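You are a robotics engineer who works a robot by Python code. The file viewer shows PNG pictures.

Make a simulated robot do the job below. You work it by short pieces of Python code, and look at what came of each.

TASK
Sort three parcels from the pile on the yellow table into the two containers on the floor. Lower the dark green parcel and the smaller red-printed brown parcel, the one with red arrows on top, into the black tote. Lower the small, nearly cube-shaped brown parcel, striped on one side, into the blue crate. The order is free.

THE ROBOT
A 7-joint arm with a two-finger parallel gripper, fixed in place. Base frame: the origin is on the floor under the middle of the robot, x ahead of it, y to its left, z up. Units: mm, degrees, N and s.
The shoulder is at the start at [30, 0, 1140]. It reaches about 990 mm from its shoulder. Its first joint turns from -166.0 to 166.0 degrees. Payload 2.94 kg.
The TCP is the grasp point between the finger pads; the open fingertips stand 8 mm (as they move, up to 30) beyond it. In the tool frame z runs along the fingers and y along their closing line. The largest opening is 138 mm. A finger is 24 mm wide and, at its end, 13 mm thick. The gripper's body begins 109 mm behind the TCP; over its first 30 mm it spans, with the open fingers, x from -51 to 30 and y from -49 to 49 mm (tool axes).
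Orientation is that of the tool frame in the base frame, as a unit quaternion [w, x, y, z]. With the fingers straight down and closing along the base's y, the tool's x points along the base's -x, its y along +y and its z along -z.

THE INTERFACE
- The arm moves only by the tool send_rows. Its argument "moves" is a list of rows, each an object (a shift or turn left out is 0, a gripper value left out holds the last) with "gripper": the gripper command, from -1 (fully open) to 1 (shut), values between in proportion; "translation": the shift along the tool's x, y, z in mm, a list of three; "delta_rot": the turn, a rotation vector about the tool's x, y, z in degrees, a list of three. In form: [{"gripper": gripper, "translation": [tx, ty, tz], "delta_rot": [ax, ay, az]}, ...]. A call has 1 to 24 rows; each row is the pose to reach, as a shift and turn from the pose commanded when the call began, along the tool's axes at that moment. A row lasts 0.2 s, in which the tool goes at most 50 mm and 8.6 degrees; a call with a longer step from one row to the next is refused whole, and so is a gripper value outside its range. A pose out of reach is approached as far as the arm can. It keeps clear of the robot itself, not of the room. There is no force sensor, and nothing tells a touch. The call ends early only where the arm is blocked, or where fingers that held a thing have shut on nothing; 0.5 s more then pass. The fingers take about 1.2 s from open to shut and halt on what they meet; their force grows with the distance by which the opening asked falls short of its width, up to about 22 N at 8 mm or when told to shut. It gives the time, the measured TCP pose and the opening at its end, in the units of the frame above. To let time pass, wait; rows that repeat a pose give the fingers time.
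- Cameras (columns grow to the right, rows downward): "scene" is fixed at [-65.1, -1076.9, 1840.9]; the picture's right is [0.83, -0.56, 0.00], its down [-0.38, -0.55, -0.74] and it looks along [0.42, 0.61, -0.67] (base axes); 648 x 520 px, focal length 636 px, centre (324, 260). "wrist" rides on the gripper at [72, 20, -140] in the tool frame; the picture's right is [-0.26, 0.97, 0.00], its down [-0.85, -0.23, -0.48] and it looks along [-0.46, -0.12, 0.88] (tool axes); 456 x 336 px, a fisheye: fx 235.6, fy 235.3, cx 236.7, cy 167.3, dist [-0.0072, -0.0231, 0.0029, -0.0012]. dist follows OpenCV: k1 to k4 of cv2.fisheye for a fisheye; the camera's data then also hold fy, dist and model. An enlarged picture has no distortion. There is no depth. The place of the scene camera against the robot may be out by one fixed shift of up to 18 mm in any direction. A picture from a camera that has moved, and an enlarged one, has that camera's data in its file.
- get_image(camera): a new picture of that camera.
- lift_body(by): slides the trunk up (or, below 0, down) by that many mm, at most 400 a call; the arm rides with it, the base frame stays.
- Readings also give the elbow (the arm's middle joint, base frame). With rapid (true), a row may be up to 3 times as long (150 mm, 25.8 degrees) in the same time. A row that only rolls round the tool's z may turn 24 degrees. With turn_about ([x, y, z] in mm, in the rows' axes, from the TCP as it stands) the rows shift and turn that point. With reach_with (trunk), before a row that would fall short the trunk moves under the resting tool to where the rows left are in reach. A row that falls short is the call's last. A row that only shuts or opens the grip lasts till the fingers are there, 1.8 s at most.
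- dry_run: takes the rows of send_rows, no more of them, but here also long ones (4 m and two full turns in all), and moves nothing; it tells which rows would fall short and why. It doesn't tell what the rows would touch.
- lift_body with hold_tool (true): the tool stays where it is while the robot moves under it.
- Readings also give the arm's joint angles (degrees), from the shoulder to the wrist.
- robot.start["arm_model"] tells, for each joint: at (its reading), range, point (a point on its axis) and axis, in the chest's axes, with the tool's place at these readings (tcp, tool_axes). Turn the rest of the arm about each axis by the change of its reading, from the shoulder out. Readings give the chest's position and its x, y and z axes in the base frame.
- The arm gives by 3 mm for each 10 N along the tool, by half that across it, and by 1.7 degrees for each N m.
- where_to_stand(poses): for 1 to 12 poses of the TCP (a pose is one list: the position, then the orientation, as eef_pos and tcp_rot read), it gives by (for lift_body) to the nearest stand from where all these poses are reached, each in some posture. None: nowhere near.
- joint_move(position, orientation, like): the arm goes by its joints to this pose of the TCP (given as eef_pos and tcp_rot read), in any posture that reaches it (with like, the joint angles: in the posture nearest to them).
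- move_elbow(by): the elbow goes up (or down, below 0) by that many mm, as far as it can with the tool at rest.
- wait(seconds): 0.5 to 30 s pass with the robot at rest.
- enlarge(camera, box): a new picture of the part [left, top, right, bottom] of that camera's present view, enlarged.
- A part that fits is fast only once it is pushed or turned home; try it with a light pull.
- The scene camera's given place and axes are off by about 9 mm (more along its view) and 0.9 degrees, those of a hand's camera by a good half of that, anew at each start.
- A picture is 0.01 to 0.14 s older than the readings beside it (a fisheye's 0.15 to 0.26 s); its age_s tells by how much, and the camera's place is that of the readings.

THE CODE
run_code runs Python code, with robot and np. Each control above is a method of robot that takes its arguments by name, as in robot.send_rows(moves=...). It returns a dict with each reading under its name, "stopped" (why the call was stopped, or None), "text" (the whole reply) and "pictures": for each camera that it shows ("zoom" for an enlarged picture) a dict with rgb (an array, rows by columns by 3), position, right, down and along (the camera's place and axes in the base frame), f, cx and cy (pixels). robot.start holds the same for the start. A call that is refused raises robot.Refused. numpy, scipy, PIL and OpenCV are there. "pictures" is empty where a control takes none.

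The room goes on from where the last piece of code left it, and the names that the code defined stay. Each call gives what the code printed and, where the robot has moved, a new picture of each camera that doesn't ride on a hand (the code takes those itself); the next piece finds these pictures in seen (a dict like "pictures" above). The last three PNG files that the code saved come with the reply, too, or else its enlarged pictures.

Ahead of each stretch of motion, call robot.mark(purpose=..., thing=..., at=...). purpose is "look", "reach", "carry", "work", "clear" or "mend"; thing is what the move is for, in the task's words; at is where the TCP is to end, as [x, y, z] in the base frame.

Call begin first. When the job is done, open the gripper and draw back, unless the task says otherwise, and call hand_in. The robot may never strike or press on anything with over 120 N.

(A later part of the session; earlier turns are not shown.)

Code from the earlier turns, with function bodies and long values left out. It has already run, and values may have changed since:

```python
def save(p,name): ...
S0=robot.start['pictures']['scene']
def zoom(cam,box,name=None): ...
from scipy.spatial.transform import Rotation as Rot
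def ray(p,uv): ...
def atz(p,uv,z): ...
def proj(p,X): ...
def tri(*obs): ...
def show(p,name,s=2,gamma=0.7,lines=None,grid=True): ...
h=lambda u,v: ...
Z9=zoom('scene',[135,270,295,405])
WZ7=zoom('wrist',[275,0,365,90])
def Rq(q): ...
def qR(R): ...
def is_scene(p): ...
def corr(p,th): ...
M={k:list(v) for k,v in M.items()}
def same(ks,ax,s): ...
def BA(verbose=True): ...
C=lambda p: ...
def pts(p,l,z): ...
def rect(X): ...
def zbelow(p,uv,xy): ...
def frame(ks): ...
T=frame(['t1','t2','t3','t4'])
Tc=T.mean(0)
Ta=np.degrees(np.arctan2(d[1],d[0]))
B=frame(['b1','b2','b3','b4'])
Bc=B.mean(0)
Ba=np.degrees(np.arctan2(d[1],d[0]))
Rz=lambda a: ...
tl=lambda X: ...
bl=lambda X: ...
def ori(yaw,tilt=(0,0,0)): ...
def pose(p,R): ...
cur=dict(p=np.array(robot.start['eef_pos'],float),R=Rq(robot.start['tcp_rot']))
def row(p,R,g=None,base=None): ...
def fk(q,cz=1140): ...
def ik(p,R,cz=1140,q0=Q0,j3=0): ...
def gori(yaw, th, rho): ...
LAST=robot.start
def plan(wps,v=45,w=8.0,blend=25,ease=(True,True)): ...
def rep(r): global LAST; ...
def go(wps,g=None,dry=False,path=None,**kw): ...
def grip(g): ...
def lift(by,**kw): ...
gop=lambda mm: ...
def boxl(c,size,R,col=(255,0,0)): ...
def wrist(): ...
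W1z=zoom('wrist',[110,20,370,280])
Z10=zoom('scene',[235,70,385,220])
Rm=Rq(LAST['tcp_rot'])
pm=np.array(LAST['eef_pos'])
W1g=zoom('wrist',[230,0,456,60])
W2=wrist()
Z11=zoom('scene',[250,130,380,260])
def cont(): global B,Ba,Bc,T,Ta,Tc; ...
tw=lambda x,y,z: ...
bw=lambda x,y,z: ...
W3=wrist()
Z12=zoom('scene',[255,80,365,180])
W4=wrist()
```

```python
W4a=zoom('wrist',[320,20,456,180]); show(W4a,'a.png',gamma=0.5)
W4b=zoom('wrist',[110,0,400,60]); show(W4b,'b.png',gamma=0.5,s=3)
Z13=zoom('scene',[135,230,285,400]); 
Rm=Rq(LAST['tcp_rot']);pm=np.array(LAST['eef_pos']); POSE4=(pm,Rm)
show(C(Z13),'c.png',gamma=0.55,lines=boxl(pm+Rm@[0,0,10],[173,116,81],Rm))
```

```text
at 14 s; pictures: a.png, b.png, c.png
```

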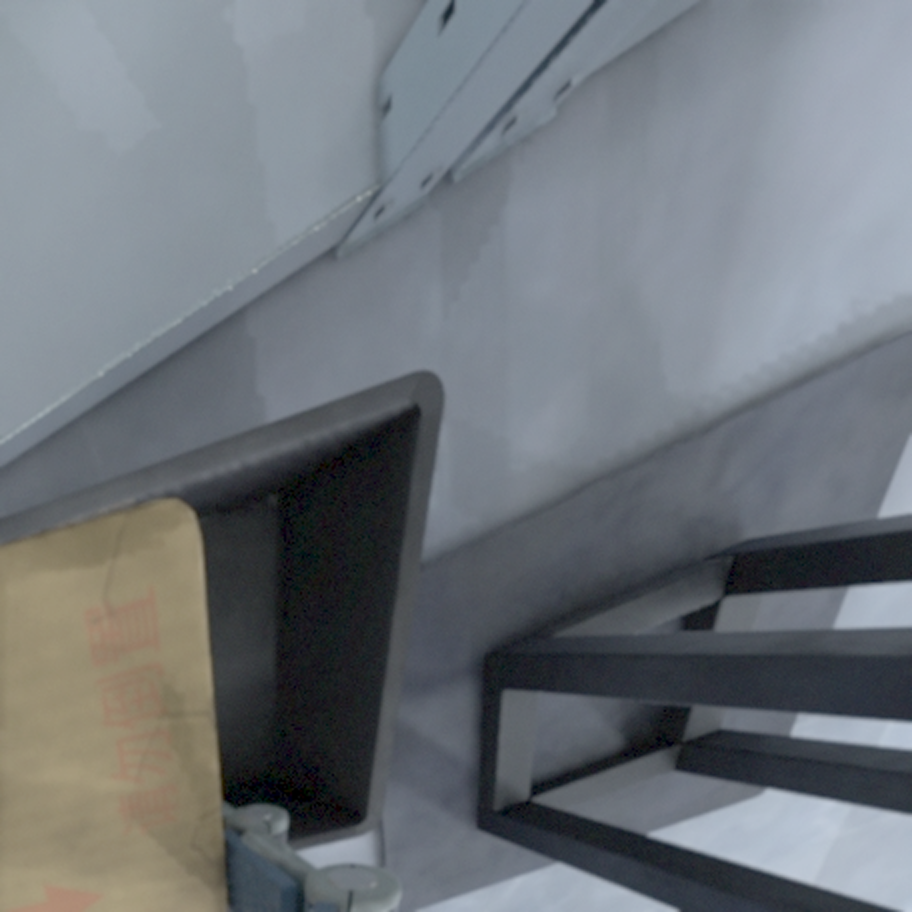

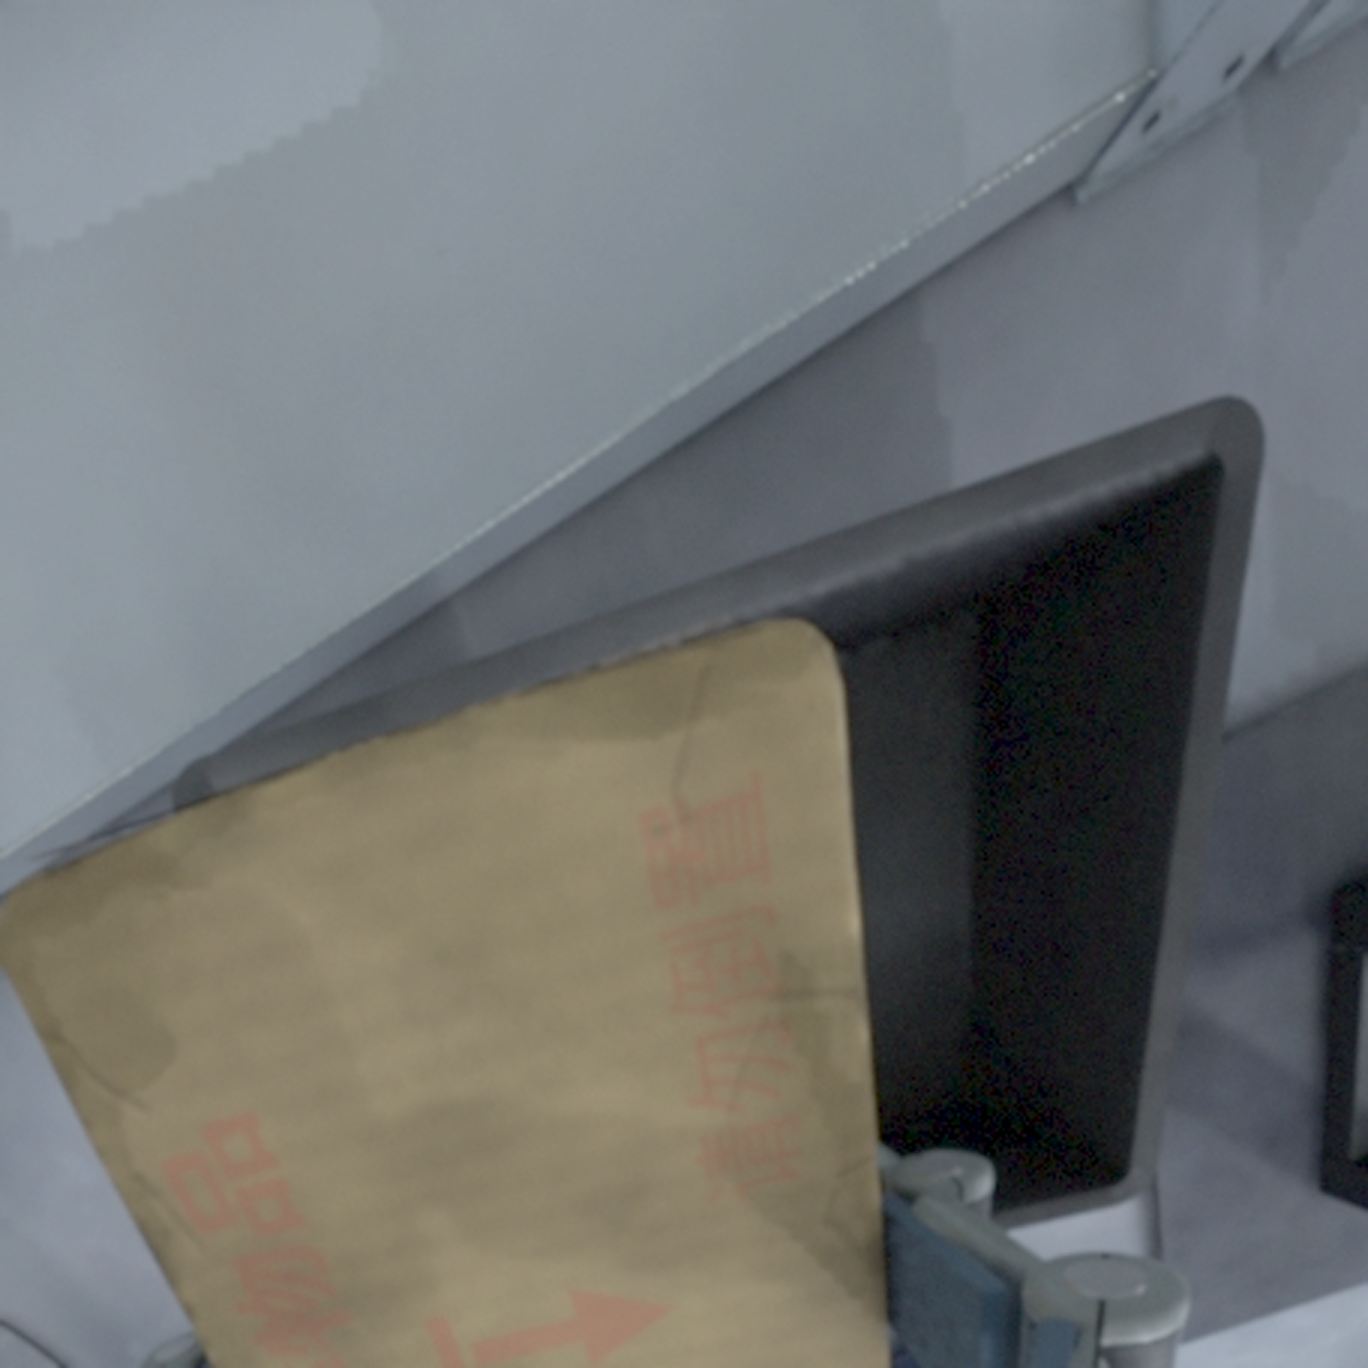

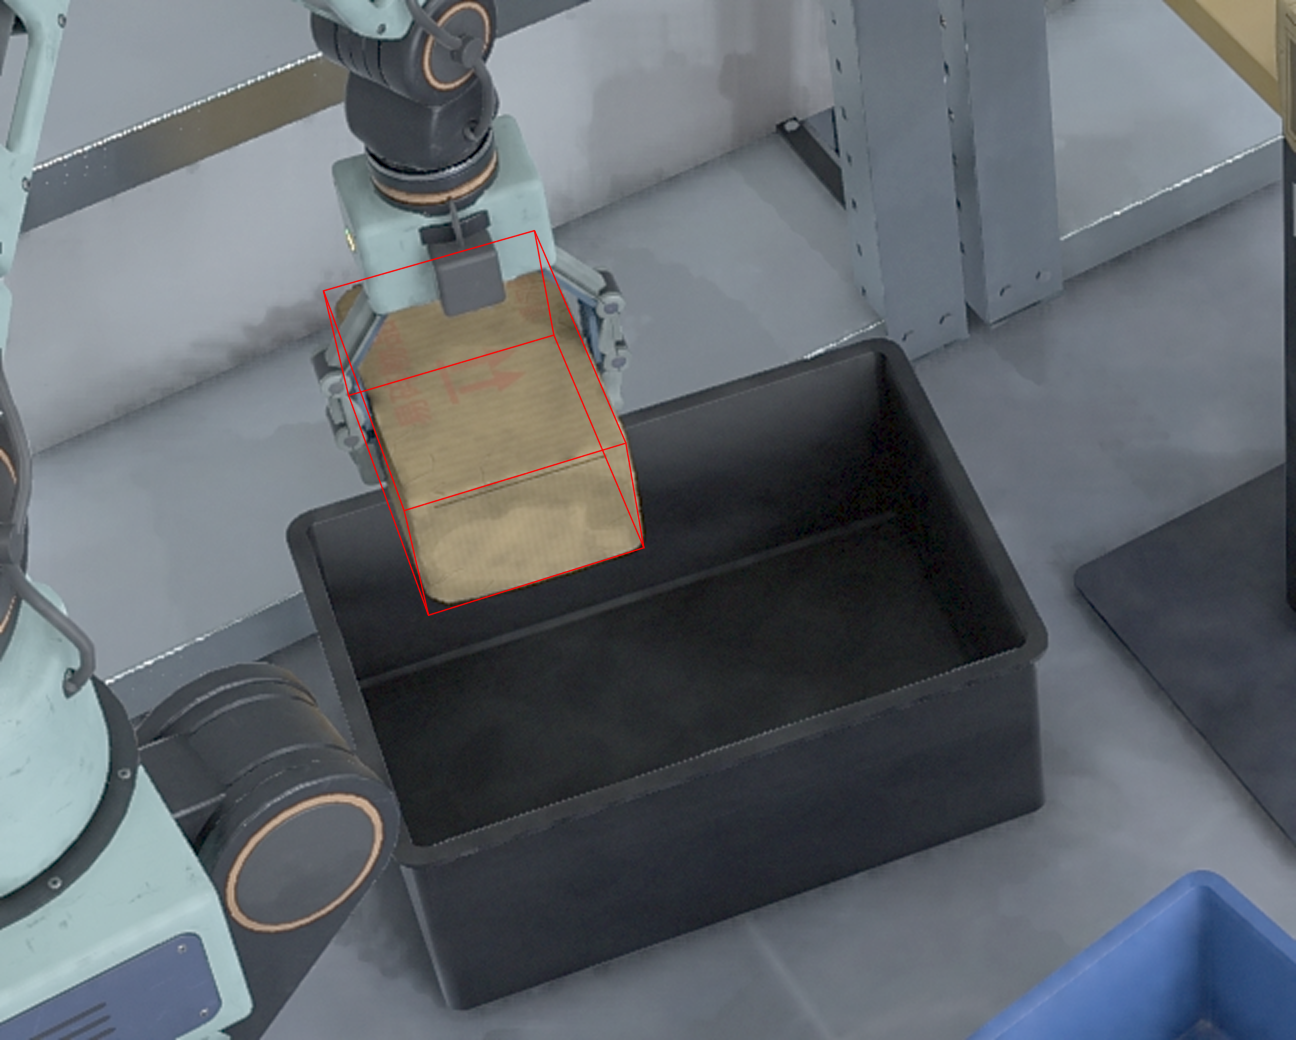

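```python
t3=lambda u,v:(u/3,v/3)
M['t3'].append((W4b,t3(1219,457)));M['t4'].append((W4b,t3(1125,1181)));M['s1'].append((W4b,t3(1152,123)));M['s2'].append((W4b,t3(1233,68)));M['leg'].append((W4a,h(478,826)))
M['harr']=[(Z13,h(524,378)),(W4,t3(842,608))]
M['hbar']=[(Z13,h(456,402)),(W4,t3(654,688))]
TH,P=BA(); cont()
print(tl(T)); zr=Tc[2]
print('rim inner far',tl(pts(Z9,[(300,317),(560,237),(800,162)],zr)).tolist(),'near',tl(pts(Z9,[(450,718),(700,635),(1000,535)],zr)).tolist())
print('outer bottom',tl(pts(Z9,[(385,962),(1100,712),(730,841)],0)).tolist())
print('floor line',tl(pts(Z9,[(247,553),(920,342)],4)).tolist(),tl(pts(WZ7,[(511,229),(442,750)],4)).tolist(), tl(atz(C(W4b),t3(975,800),4)))
print('near outer corner',tl(atz(C(W4b),t3(173,800),zr)))
rect(pts(Z12,[(660,597),(1028,455),(530,84),(180,212)],912))
print(pts(Z12,[(258,181),(307,166),(737,562),(788,543),(420,410),(790,262),(350,142)],912))
print(zbelow(Z12,(660,962),[747,142]),zbelow(Z12,(212,580),[747,380]))
for uv,y in (((305,862),80),((305,862),100)):
    o,d=ray(C(Z13),h(*uv)); print(o+d*(y-o[1])/d[1])
for y in (-160,-180,-200):
    o,d=ray(C(S0),(198,447)); print(o+d*(y-o[1])/d[1])
```

```text
th [ 1.44 -8.56  6.19 -1.35  0.48  0.19 -1.88  0.38  7.55 -0.16  0.4  -0.14] sd [3.16 2.99 3.34 0.09 0.11 0.15 0.71 0.92 1.63 0.1  0.1  0.13] cost 33.06082370305957
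lab1 [682.1 -73.8 803.7] [0.6 0.7 1.7] [-0.4 -0.1] [-0.5  0.7] [-0.2 -0.3]
lab2 [ 676.1 -147.2  803.6] [0.7 0.7 1.7] [-0.  -0.1] [-0.2  0.6] [-0.5 -0.2]
lab3 [ 810.1 -158.1  804.9] [0.9 1.  1.8] [ 0.2 -0.5] [-0.7  0.8] [-1.1 -1.1]
lab4 [816.4 -85.  804. ] [0.8 0.9 1.7] [ 0.3 -0.8] [-0.7 -0.1] [-0.6 -0.5]
arr1 [707.2  43.3 802.4] [0.7 0.7 1.7] [ 0.6 -0.2] [-0.3  0.4] [-1.1 -0.4]
arr2 [707.8  25.9 801.5] [0.7 0.7 1.7] [ 0.5 -0.1] [-0.1  0.3] [-0.8 -0.3]
bar1 [668.4  50.7 801.5] [0.6 0.6 1.7] [ 0.6 -0.5] [-0.4 -0.9] [-0.1 -0.2]
bar2 [669.   16.6 803.2] [0.6 0.6 1.7] [-0.9 -0. ] [-0.1 -0.3] [1.2 0.3]
cube1 [869.6  28.9 930.8] [1.5 1.3 2.1] [-0.4  1.3] [0.5 1.4]
cube2 [1006.8   28.5  933.2] [1.7 1.5 2. ] [-0.  0.] [0. 0.]
gs1 [773.4 144.6 912. ] [1.6 1.2 1.9] [0.3 0.1] [2.1 1.1] [-0.2  0.1]
gs2 [786.8 141.9 914.9] [1.7 1.6 2.2] [ 0.1 -0.1] [-0.  -0.1]
under [913.5 -68.5 819.9] [1.5 1.3 2. ] [ 0.1 -0.1] [-0.1 -0.2]
f1 [ 686.4 -300.3   -0.6] [3.9 3.8 2. ] [ 0.9 -3.1] [-3.5 -2.7]
f2 [ 722.7 -363.7   -0.2] [3.7 3.3 2. ] [ 0.5 -1. ] [-1.  -1.1]
f3 [ 803.1 -444.    -0.2] [3.9 3.3 2. ] [-0.1 -0.5] [-0.8  0. ]
p1 [1079.3 -722.3    5.5] [3.9 2.7 2.5] [ 0.1 -0.4] [-0.5 -0.2]
p2 [1469.  -727.4    9. ] [4.9 3.4 2.8] [0.2 0.4] [ 0.8 -0.1]
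tc1 [1001.6 -658.4  716.6] [2.3 1.9 2.3] [-0.1  0.2] [0.1 0.2]
tc2 [1001.2 -657.5  698.4] [2.4 1.9 2.4] [-0.5  0.7] [0.2 1. ]
leg [810.6  25.6   7.1] [2.  1.8 2.2] [ 0.1 -0. ] [0.4 0.2] [-0.3  0.3]
p3 [714.8 -72.8   6.1] [2.2 2.  2.6] [-0.5 -0.1] [-0.4  0.6]
p4 [712.6 321.3   5.2] [2.  2.6 2.9] [ 0.2 -0.9] [-0.7 -0.6]
b1 [358.4 -34.  126.1] [1.5 1.7 2.6] [ 0.9 -0.3] [-0. -1.]
b2 [600.1   2.7 126.5] [1.8 1.7 2.6] [0.2 0.6] [ 0.7 -0.1]
b3 [ 631.2 -181.4  126.2] [2.1 1.6 2.6] [-0.5  0.1] [-0.1  0.7]
b4 [ 386.6 -219.7  126.1] [1.8 1.6 2.6] [ 0.4 -0.3] [-0.1 -0.5]
t1 [263.2 253.8 144.8] [1.1 1.5 2.4] [-0.6  0.3] [0.2 0.9]
t2 [309.4 499.3 144.8] [1.3 1.7 2.5] [-0.6  0.4] [0.3 0.8]
t3 [652.  434.8 144.1] [1.5 1.1 2.4] [ 0.1 -0.5] [ 0.1 -0.7] [0.4 0.3]
t4 [605.8 189.4 144.5] [1.3 1.2 2.2] [0.2 0.1] [ 0.1 -0.5] [ 0.3 -0. ]
s1 [727.8 549.   15.6] [2.2 1.8 4. ] [0.3 0.6] [ 0.2 -0.8] [ 0.4 -0.2]
s2 [755.8 549.4  15.4] [2.3 1.8 3.9] [0.4 0.6] [ 0.1 -1.1] [ 0.3 -0.2]
pad1 [ 492.5  -17.9 1108.3] [0.6 0.8 1.6] [0.2 0.9] [ 2.  -0.7]
pad2 [ 515.7  -18.  1108.3] [0.6 0.8 1.6] [-1.3  1.6] [1.3 0.5]
pad3 [ 492.5 -155.3 1108.3] [0.6 0.8 1.6] [ 0.2 -0.7]
pad4 [ 515.8 -155.2 1108.4] [0.6 0.8 1.6] [ 0.4 -1.5]
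pad5 [752.3  52.5 842.4] [1.3 1.3 2.6] [-0.2  0.1] [0.1 0. ]
pad6 [752.8  29.4 842. ] [1.3 1.5 2.5] [-0.1  0.1] [0.1 0. ]
harr [399.  335.7 357.2] [0.7 1.1 1.9] [ 0.1 -0. ] [-0.1  0. ]
hbar [359.5 336.6 361.8] [0.8 1.1 1.9] [-1.3  0. ] [ 0.7 -0.1]
tote [457.6  344.31 144.58] -10.648130183278694
blue [ 494.07 -108.1   126.25] 8.768218210204367
[[-174.3 -124.9  144.8]
 [-174.3  124.9  144.8]
 [ 174.4  124.8  144.1]
 [ 174.2 -124.8  144.5]]
rim inner far [[-119.8, 126.4, 144.6], [4.6, 126.2, 144.6], [123.3, 126.8, 144.6]] near [[-118.5, -126.7, 144.6], [-6.8, -127.3, 144.6], [131.9, -127.9, 144.6]]
outer bottom [[-170.5, -130.9, -0.0], [170.2, -131.3, 0.0], [-9.9, -130.9, 0.0]]
floor line [[-170.4, 121.0, 4.0], [169.2, 117.2, 4.0]] [[-173.5, 119.5, 4.0], [172.2, 121.3, 4.0]] [172.4  45.1   4. ]
near outer corner [-188.1  129.5  144.6]
[[747.0, 143.0, 912.0], [866.0, 144.0, 912.0], [866.0, 385.0, 912.0], [747.0, 380.0, 912.0]] c [806.5 263.2 912. ] len [np.float64(118.2), np.float64(241.0), np.float64(119.7), np.float64(237.1)] ang [np.float64(0.7), np.float64(89.9), np.float64(-177.4), np.float64(-89.8)]
[[773.37 382.34 912.  ]
 [789.06 381.7  912.  ]
 [773.02 145.25 912.  ]
 [789.04 145.2  912.  ]
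 [745.53 254.38 912.  ]
 [870.7  261.72 912.  ]
 [806.17 386.31 912.  ]]
[745.88 142.74 798.5 ] [748.48 379.18 792.83]
[169.35  80.   395.46]
[173.3  100.   370.27]
[ 174.47 -160.    324.46]
[ 169.36 -180.    357.86]
[ 164.24 -200.    391.27]
at 14 s; pictures: none, as the robot has not moved
```

```python
robot.mark(purpose='carry',thing='smaller red-printed brown parcel',at=[float(v) for v in tw(-82,0,55)])
go([(tw(-82,0,55),ori(-90+Ta))],v=40)
W5=wrist(); show(C(W5),'a.png',s=3,lines=boxl(tw(0,0,72.5),[352,253,145],Rz(Ta)),gamma=0.5)
Z14=zoom('scene',[135,255,285,405]); show(Z14,'c.png',gamma=0.55)
```

```text
10 rows: every row is in reach
stop None t 17.3 pos [377.5, 356.6, 54.7] err [ 0.5 -2.9 -0.3] [-0.16  0.02 -0.22] open 115.8 q [-53.6, 109.5, -14.3, 48.4, 32.5, 25.5, 129.4] chest [0.7, -1.1, 781.6] [0.0, 454.0]
at 17 s; pictures: scene, a.png, c.png
```

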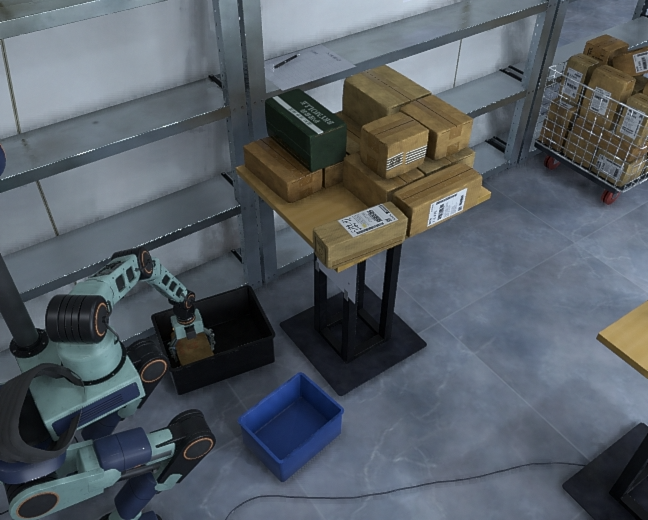

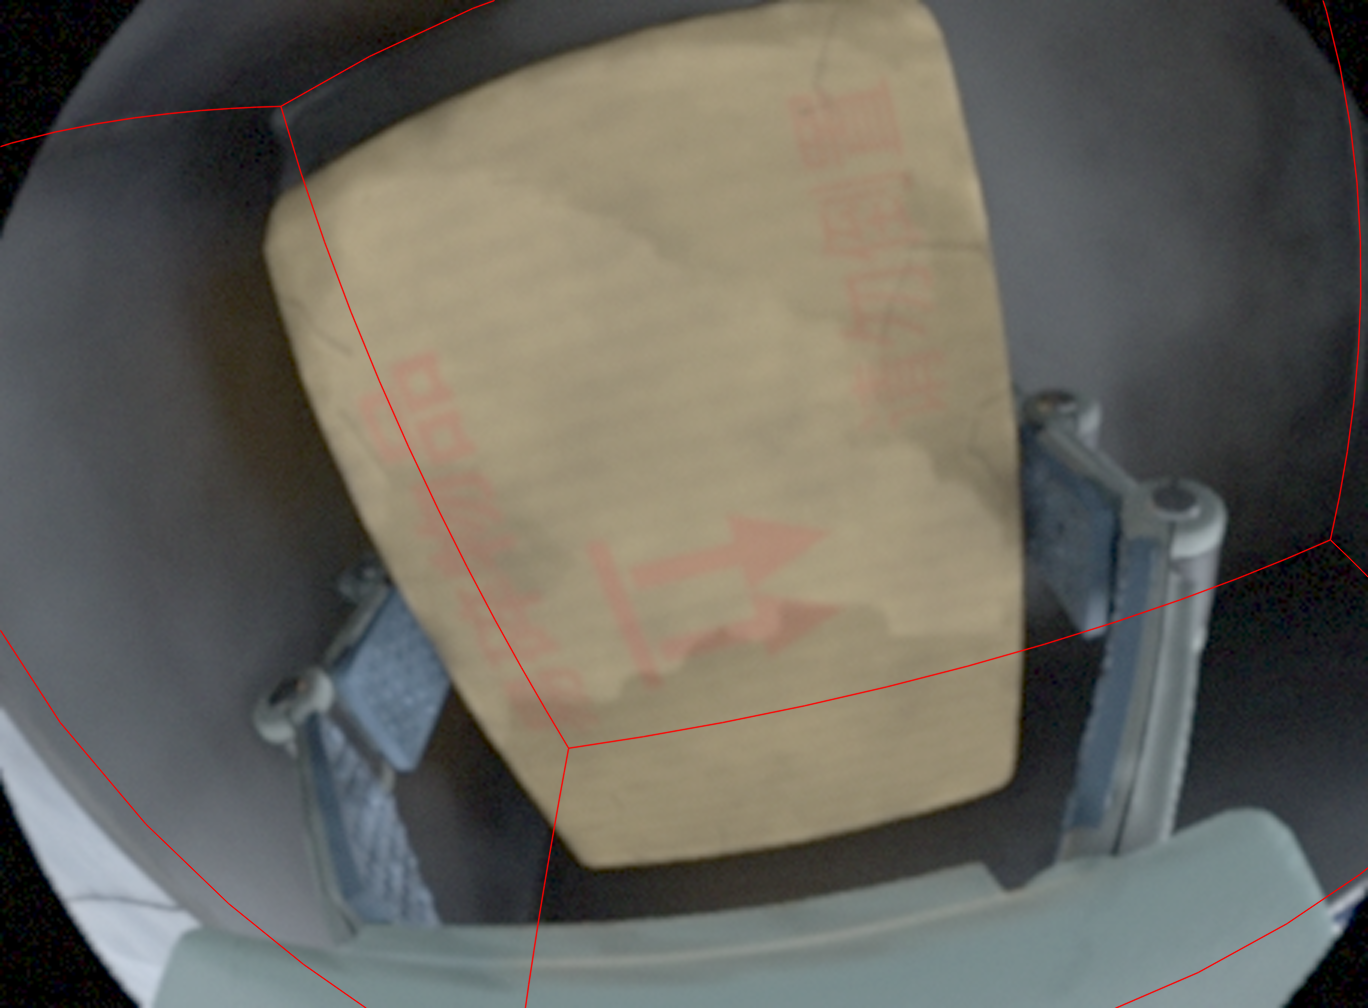

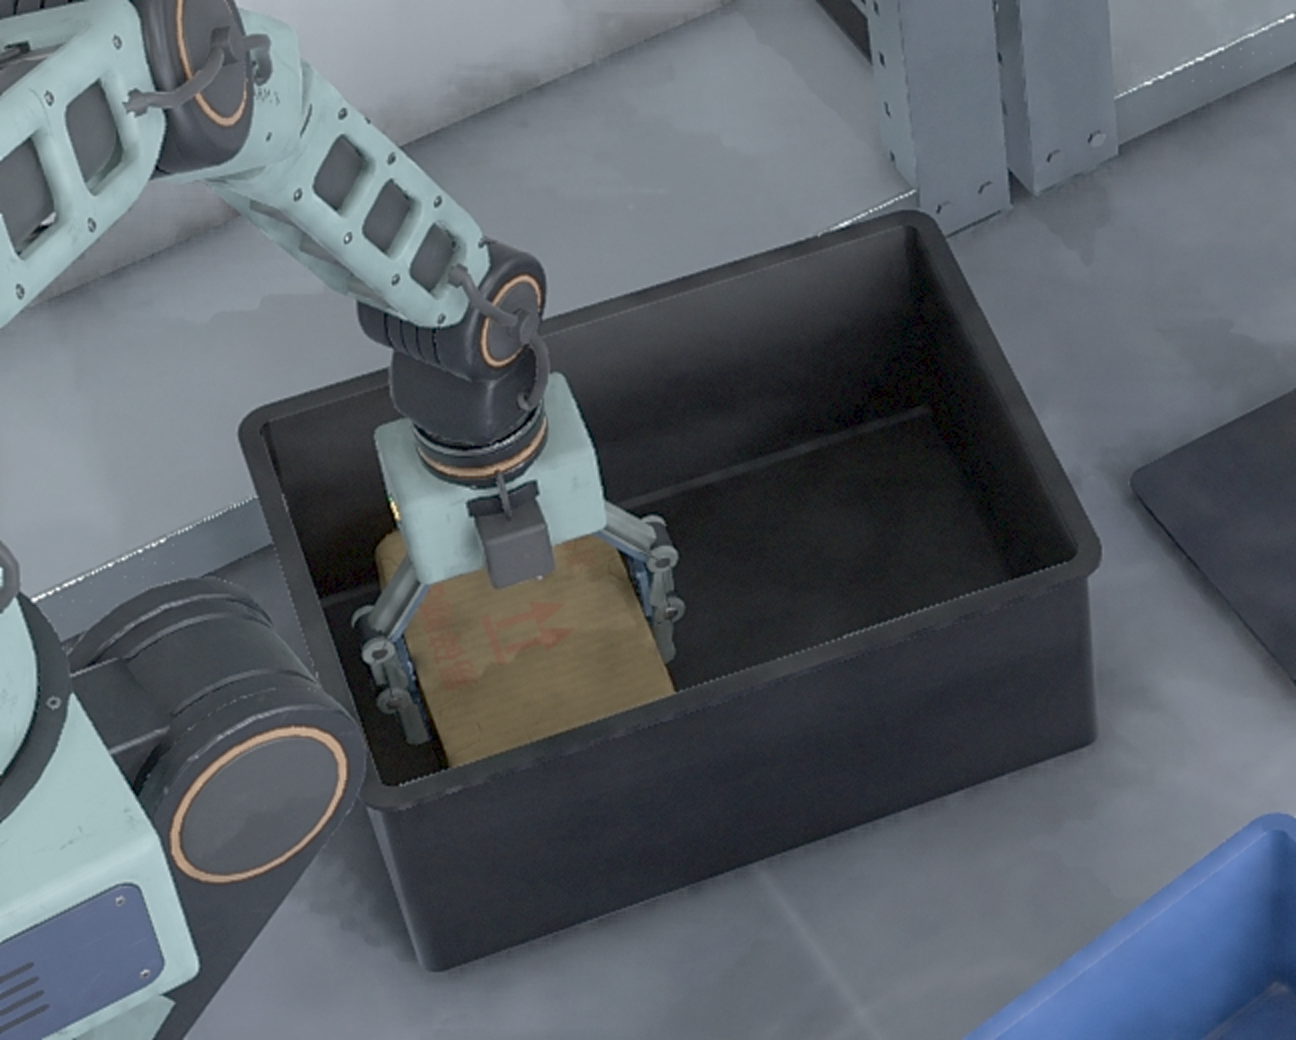

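```python
robot.mark(purpose='clear',thing='smaller red-printed brown parcel',at=[415,320,400])
grip(gop(128))
W6=wrist(); show(W6,'a.png',s=3,gamma=0.5)
go([(tw(-82,0,230),ori(-90+Ta)),([415,320,400],ori(-90+Ta+2))],g=lambda i,n:gop(128) if i<6 else -1)
W7=zoom('wrist',[110,0,400,190]); show(W7,'b.png',s=3,gamma=0.45)
W7b=zoom('wrist',[230,140,390,290]); show(W7b,'c.png',s=2,gamma=0.6)
```

```text
stop None t 18.6 pos [377.7, 356.7, 54.3] err [ 0.7 -2.8 -0.7] [-0.06  0.25 -0.06] open 127.5 q [-53.2, 109.5, -14.0, 48.2, 32.4, 25.5, 128.8] chest [0.7, -1.1, 781.6] [0.0, 454.0]
11 rows: every row is in reach
stop None t 21.2 pos [414.1, 320.1, 401.3] err [-0.9  0.1  1.3] [-0.22  0.26 -0.11] open 137.6 q [-51.6, 54.8, -15.6, 99.0, 26.0, 30.0, 118.2] chest [0.1, -0.4, 780.9] [0.0, 454.0]
at 21 s; pictures: scene, a.png, b.png, c.png
```

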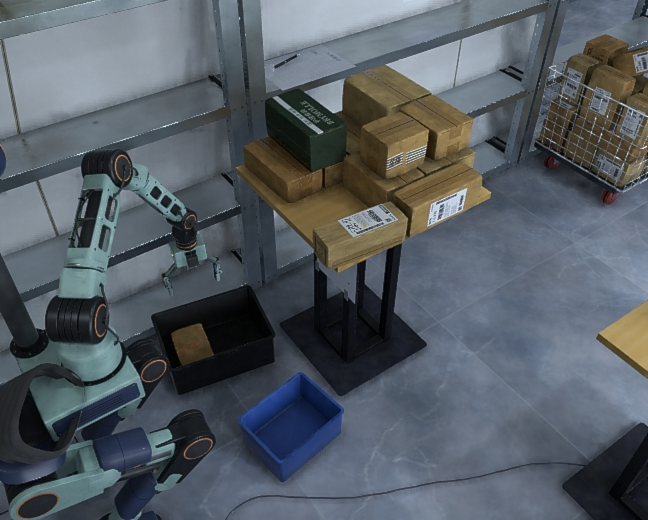

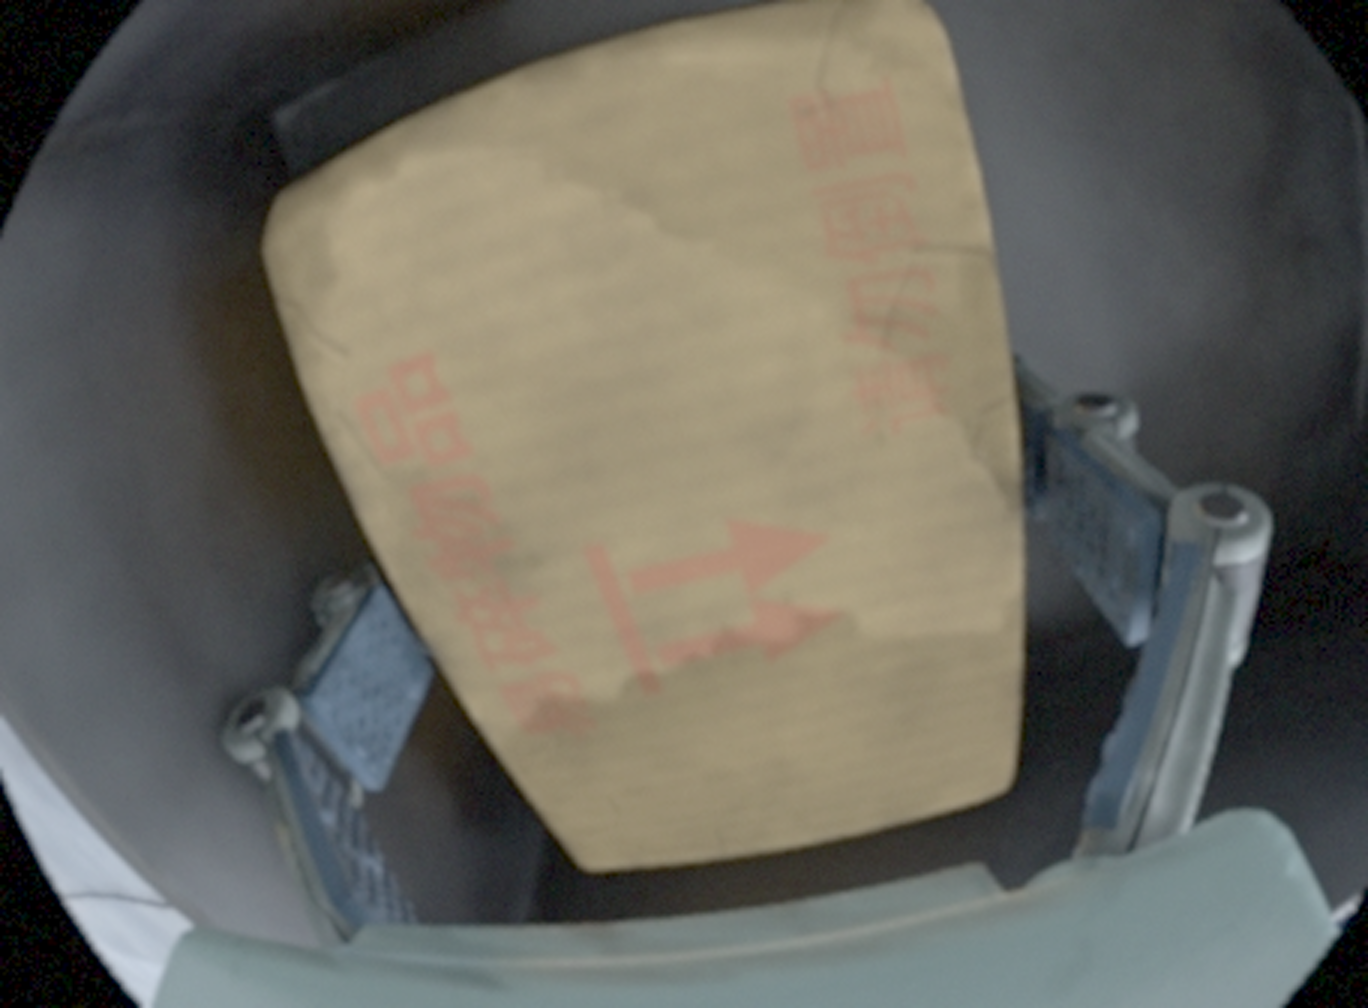

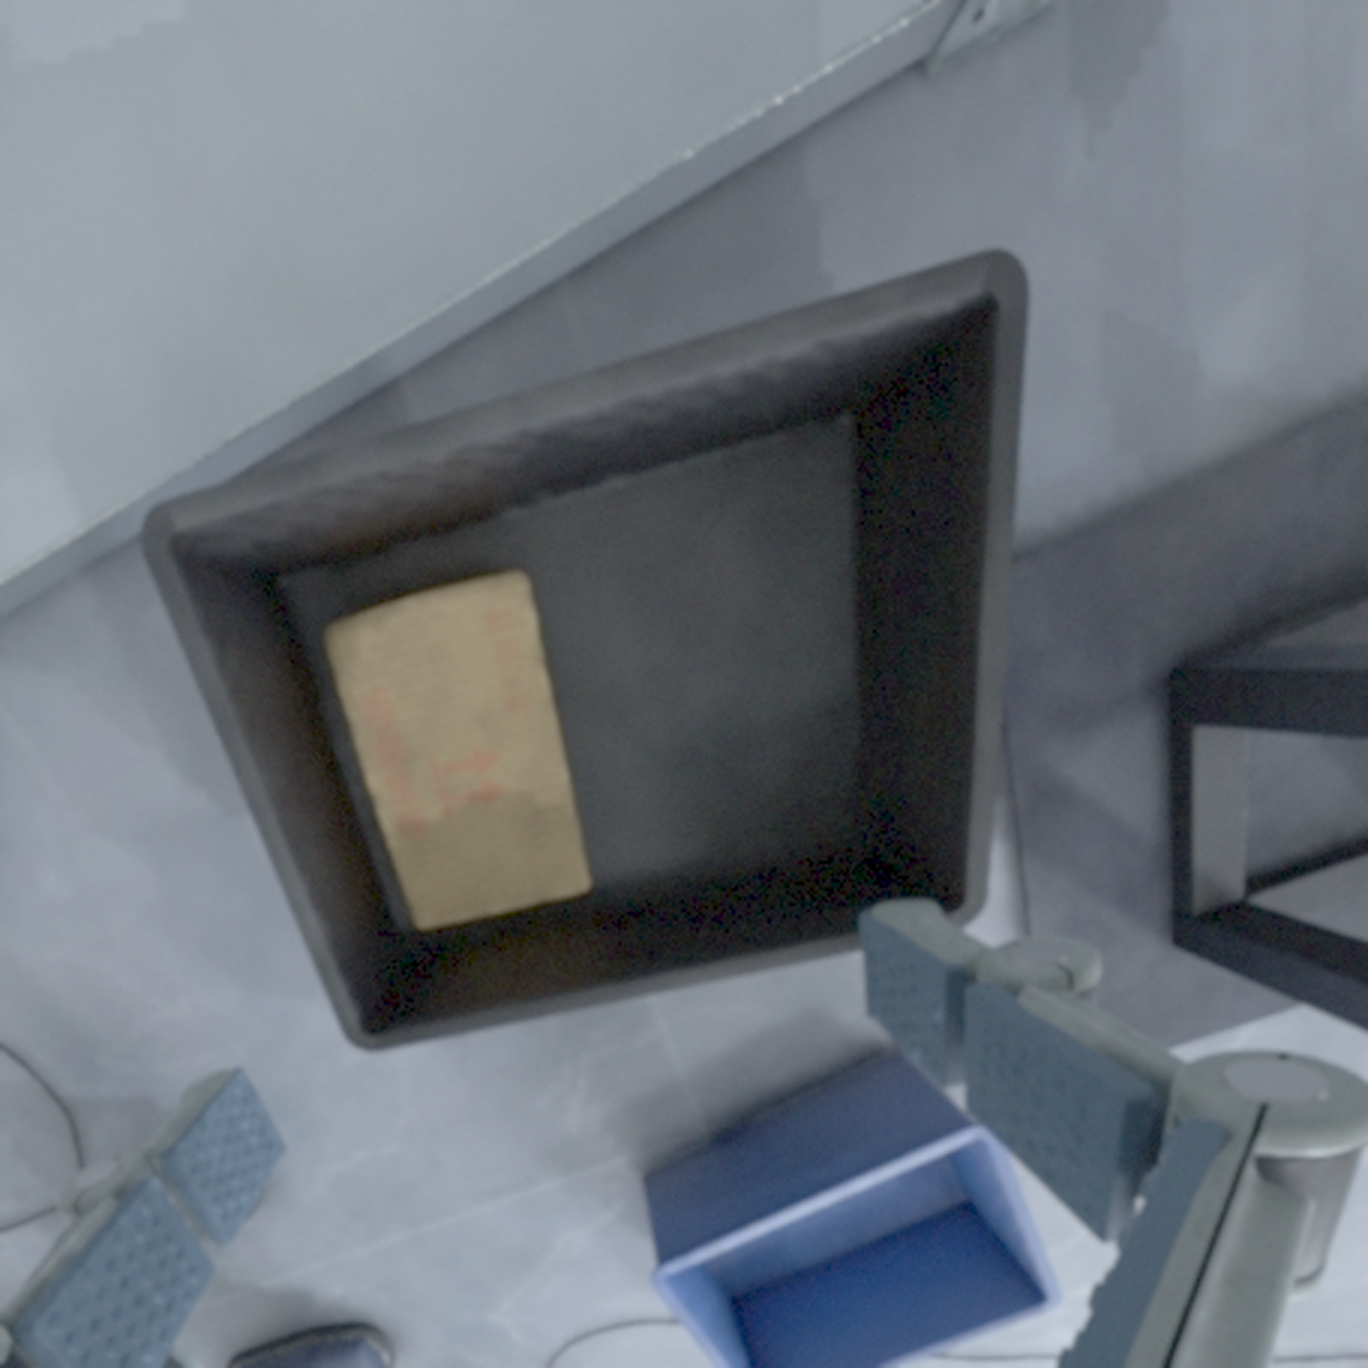

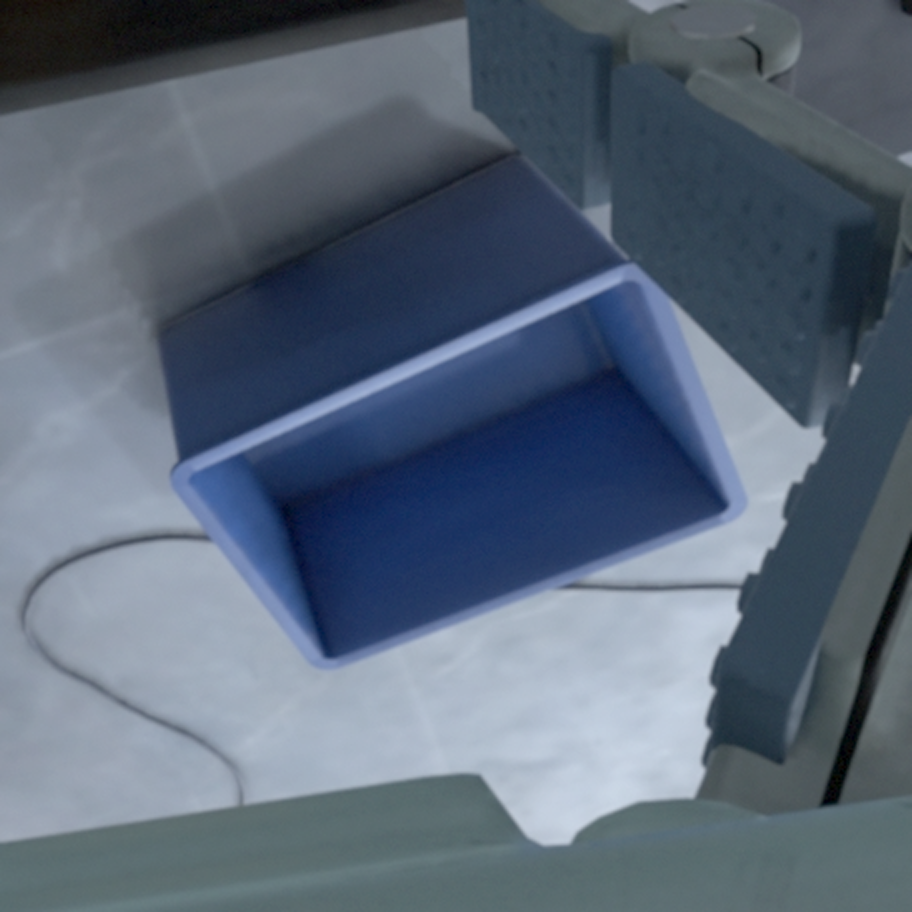

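```python
for k,uv in dict(t2=(175,540),t3=(994,296),t1=(369,1031)).items(): M[k].append((W7,t3(*uv)))
for k,uv in dict(b1=(189,476),b2=(633,280),b3=(727,507),b4=(328,657)).items(): M[k].append((W7b,h(*uv)))
TH,P=BA(); cont(); print(tl(T),bl(B)); zr=Tc[2]
p3=lambda p,l,z:np.array([atz(C(p),t3(*uv),z) for uv in l])
print('floor',tl(p3(W7,[(275,578),(853,413),(560,493),(858,700),(700,868)],5)).tolist())
print('rim inner -y',tl(p3(W7,[(500,1005),(700,963),(850,931)],zr)).tolist(),'outer',tl(p3(W7,[(500,1026),(700,984),(850,953),(500,398),(800,308)],zr)).tolist())
print('red',tl(p3(W7,[(325,628),(528,570),(593,888),(418,932)],85)).tolist())
rect(pts(Z12,[(660,597),(1028,455),(530,84),(180,212)],912))
```

```text
th [  0.26 -10.06   7.31  -1.41   0.53   0.16  -1.35   0.29   8.07  -0.2
   0.33  -0.14] sd [2.89 2.77 2.86 0.08 0.1  0.13 0.62 0.89 1.5  0.07 0.09 0.12] cost 42.7635264014627
lab1 [682.4 -73.9 803.6] [0.6 0.7 1.6] [-0.4 -0.1] [-0.5  0.7] [-0.1 -0.3]
lab2 [ 676.4 -147.2  803.5] [0.7 0.7 1.6] [-0. -0.] [-0.1  0.5] [-0.4 -0.1]
lab3 [ 810.2 -158.2  804.8] [0.8 0.9 1.7] [ 0.1 -0.3] [-0.6  0.7] [-0.8 -0.9]
lab4 [816.5 -85.1 803.9] [0.7 0.9 1.6] [ 0.2 -0.6] [-0.6 -0.2] [-0.3 -0.3]
arr1 [707.5  43.  802.2] [0.6 0.7 1.7] [ 0.7 -0.2] [-0.3  0.4] [-1.  -0.4]
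arr2 [708.   25.6 801.3] [0.6 0.6 1.7] [ 0.5 -0.1] [-0.1  0.2] [-0.7 -0.2]
bar1 [668.7  50.4 801.3] [0.6 0.6 1.7] [ 0.6 -0.5] [-0.4 -1. ] [-0.1 -0.2]
bar2 [669.2  16.3 803. ] [0.6 0.6 1.7] [-0.8 -0. ] [-0.1 -0.3] [1.2 0.3]
cube1 [869.6  28.6 930.7] [1.4 1.3 2. ] [-0.4  1.3] [0.5 1.4]
cube2 [1006.6   28.1  933.2] [1.7 1.4 1.9] [-0.   0.1] [0.  0.1]
gs1 [773.3 144.  911.9] [1.5 1.1 1.9] [0.3 0. ] [1.8 1.1] [-0.2  0.1]
gs2 [786.9 141.5 914.7] [1.7 1.6 2.2] [ 0.1 -0.2] [-0.1 -0.2]
under [913.5 -68.8 819.9] [1.4 1.2 1.9] [ 0.1 -0.1] [-0.1 -0.2]
f1 [ 687.  -301.2   -0.6] [3.7 3.6 2. ] [ 0.9 -3. ] [-3.4 -2.6]
f2 [ 723.3 -364.5   -0.2] [3.5 3.1 2. ] [ 0.5 -0.9] [-0.9 -1.1]
f3 [ 803.7 -444.8   -0.1] [3.6 3.1 2. ] [-0.1 -0.4] [-0.6  0. ]
p1 [1079.6 -723.2    6.1] [3.3 2.3 2.5] [ 0.1 -0.3] [-0.3 -0.2]
p2 [1469.4 -728.4    9.5] [4.2 3.1 2.8] [0.2 0.5] [ 1.  -0.1]
tc1 [1001.3 -658.4  717.4] [2.1 1.8 2.1] [-0.2  0.3] [0.1 0.3]
tc2 [1000.9 -657.5  699.3] [2.1 1.8 2.2] [-0.5  0.8] [0.3 1.1]
leg [811.   24.6   6.4] [1.7 1.6 2.1] [-0.   0.2] [0.4 0. ] [0.2 0.3]
p3 [715.4 -73.9   6.2] [1.9 1.8 2.6] [-0.5 -0.1] [-0.4  0.6]
p4 [713.2 319.9   5.1] [1.8 2.4 2.9] [ 0.2 -1. ] [-0.8 -0.7]
b1 [358.5 -35.2 127.1] [1.1 1.2 1.8] [ 0.6 -0.3] [-0.4 -1.4] [ 0.4 -0.3]
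b2 [602.8   2.5 126.9] [1.2 1.2 1.8] [ 1.2 -0.7] [1.4 1.1] [-1.8  0.9]
b3 [ 632.5 -182.3  127.1] [1.4 1.2 1.8] [ 0.  -0.4] [-0.   1.2] [-0.9  0.1]
b4 [ 387.2 -220.9  127.2] [1.4 1.3 1.8] [ 0.5 -0.3] [-0.5 -0.4] [-0.2 -0.4]
t1 [264.  252.6 144.4] [0.8 1.2 2. ] [-0.5  0.4] [-0.1  0.9] [-0.3 -0.6]
t2 [310.2 498.2 144.2] [1.  1.1 2.1] [-0.7  0.3] [0.2 0.6] [ 0.4 -0.1]
t3 [653.2 434.1 143.1] [1.1 1.  2. ] [ 0.3 -0.7] [ 0.3 -0.6] [ 1.5 -0.2] [-2.1  0.9]
t4 [606.4 188.6 143.8] [1.  1.  1.9] [0.  0.3] [ 0.1 -0.7] [ 0.8 -0.1]
s1 [729.  548.8  13.1] [1.8 1.7 3.4] [0.2 0.9] [ 0.3 -0.9] [ 0.6 -0.2]
s2 [757.1 549.1  12.9] [1.9 1.7 3.3] [0.4 0.9] [ 0.2 -1.2] [ 0.5 -0.2]
pad1 [ 492.6  -17.9 1108.1] [0.6 0.7 1.6] [0.2 0.6] [ 1.7 -0.8]
pad2 [ 515.8  -17.9 1108.1] [0.7 0.7 1.6] [-1.3  1.3] [1.1 0.4]
pad3 [ 492.6 -154.9 1108.2] [0.6 0.8 1.6] [-0.1 -0.7]
pad4 [ 515.9 -154.9 1108.2] [0.7 0.8 1.6] [ 0.2 -1.6]
pad5 [752.4  52.3 842.2] [1.3 1.3 2.6] [-0.2  0.1] [0.1 0. ]
pad6 [753.   29.2 841.8] [1.3 1.4 2.4] [-0.1  0.1] [0.1 0. ]
harr [399.4 335.1 356.5] [0.7 1.  1.9] [-0.3  0.1] [ 0.2 -0. ]
hbar [359.8 336.  361.3] [0.8 1.  1.8] [-1.9  0. ] [ 0.9 -0.1]
tote [458.44 343.4  143.86] -10.590909385148457
blue [ 495.23 -108.98  127.09] 8.852104952756287
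[[-174.4 -124.9  144.4]
 [-174.2  124.9  144.2]
 [ 174.8  124.9  143.1]
 [ 173.8 -124.9  143.8]] [[-123.7   93.9  127.1]
 [ 123.4   93.6  126.9]
 [ 124.3  -93.6  127.1]
 [-124.   -93.9  127.2]]
floor [[-177.6, 124.4, 5.0], [173.1, 124.0, 5.0], [3.4, 125.8, 5.0], [173.1, -25.0, 5.0], [56.7, -112.3, 5.0]]
rim inner -y [[-91.8, -127.5, 143.9], [29.0, -127.7, 143.9], [114.9, -127.5, 143.9]] outer [[-95.4, -141.1, 143.9], [27.3, -140.9, 143.9], [114.6, -141.0, 143.9], [-21.0, 139.1, 143.9], [101.9, 138.6, 143.9]]
red [[-137.0, 84.5, 85.0], [-23.8, 85.2, 85.0], [-23.4, -86.9, 85.0], [-141.1, -89.7, 85.0]]
[[747.0, 142.0, 912.0], [865.0, 144.0, 912.0], [866.0, 384.0, 912.0], [746.0, 378.0, 912.0]] c [806.1 262.  912. ] len [np.float64(118.1), np.float64(240.2), np.float64(119.6), np.float64(236.4)] ang [np.float64(0.7), np.float64(89.9), np.float64(-177.4), np.float64(-89.7)]
at 21 s; pictures: none, as the robot has not moved
```

```python
def gor(th,ph):
    return Rot.from_euler('x',th,degrees=True).as_matrix()@Rot.from_euler('y',-ph,degrees=True).as_matrix()@ori(-90)
RG=gor(36,16.2); pG=np.array([807.,263,891]); aG=RG[:,2]
print(RG,pG-272*aG,np.linalg.norm(pG-272*aG-[30,0,1121]))
pre=pG-65*aG
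robot.mark(purpose='reach',thing='dark green parcel',at=[float(v) for v in pG])
lift(340)
def sync():
    cur['p']=np.array(LAST['eef_pos'],float); cur['R']=Rq(LAST['tcp_rot'])
sync()
go([([530,270,920],gor(16,7)),([690,222,975],gor(31,14)),(pre,RG)],blend=35)
GB=lambda:boxl([807,263,854],[123,242,116],Rz(0))
W8=wrist(); show(C(W8),'a.png',s=3,lines=GB(),gamma=0.6)
W8z=zoom('wrist',[110,10,380,290]); show(W8z,'b.png',s=3,gamma=0.6)
Z15=zoom('scene',[245,60,375,190]); show(Z15,'c.png',gamma=0.55)
```

```text
[[-0.    0.96  0.28]
 [ 0.81 -0.16  0.56]
 [ 0.59  0.23 -0.78]] [ 731.11  109.47 1102.32] 709.8551657628542
stop None t 25.9 pos [412.6, 318.7, 740.5] err [-2.4 -1.3  0.7] [-0.24  0.1   0.14] open 137.6 q [-51.3, 54.7, -15.2, 99.1, 25.3, 29.9, 118.7] chest [0.8, -0.4, 1120.7] [-340.0, 114.0]
14 rows: every row is in reach
stop None t 29.1 pos [791.5, 225.2, 942.4] err [ 2.6 -1.1  0.9] [-0.04  0.29  0.05] open 137.6 q [-5.9, 67.6, 0.2, 39.8, 39.4, 56.6, 83.6] chest [0.9, -0.4, 1120.7] [-340.0, 114.0]
at 29 s; pictures: scene, a.png, b.png, c.png
```

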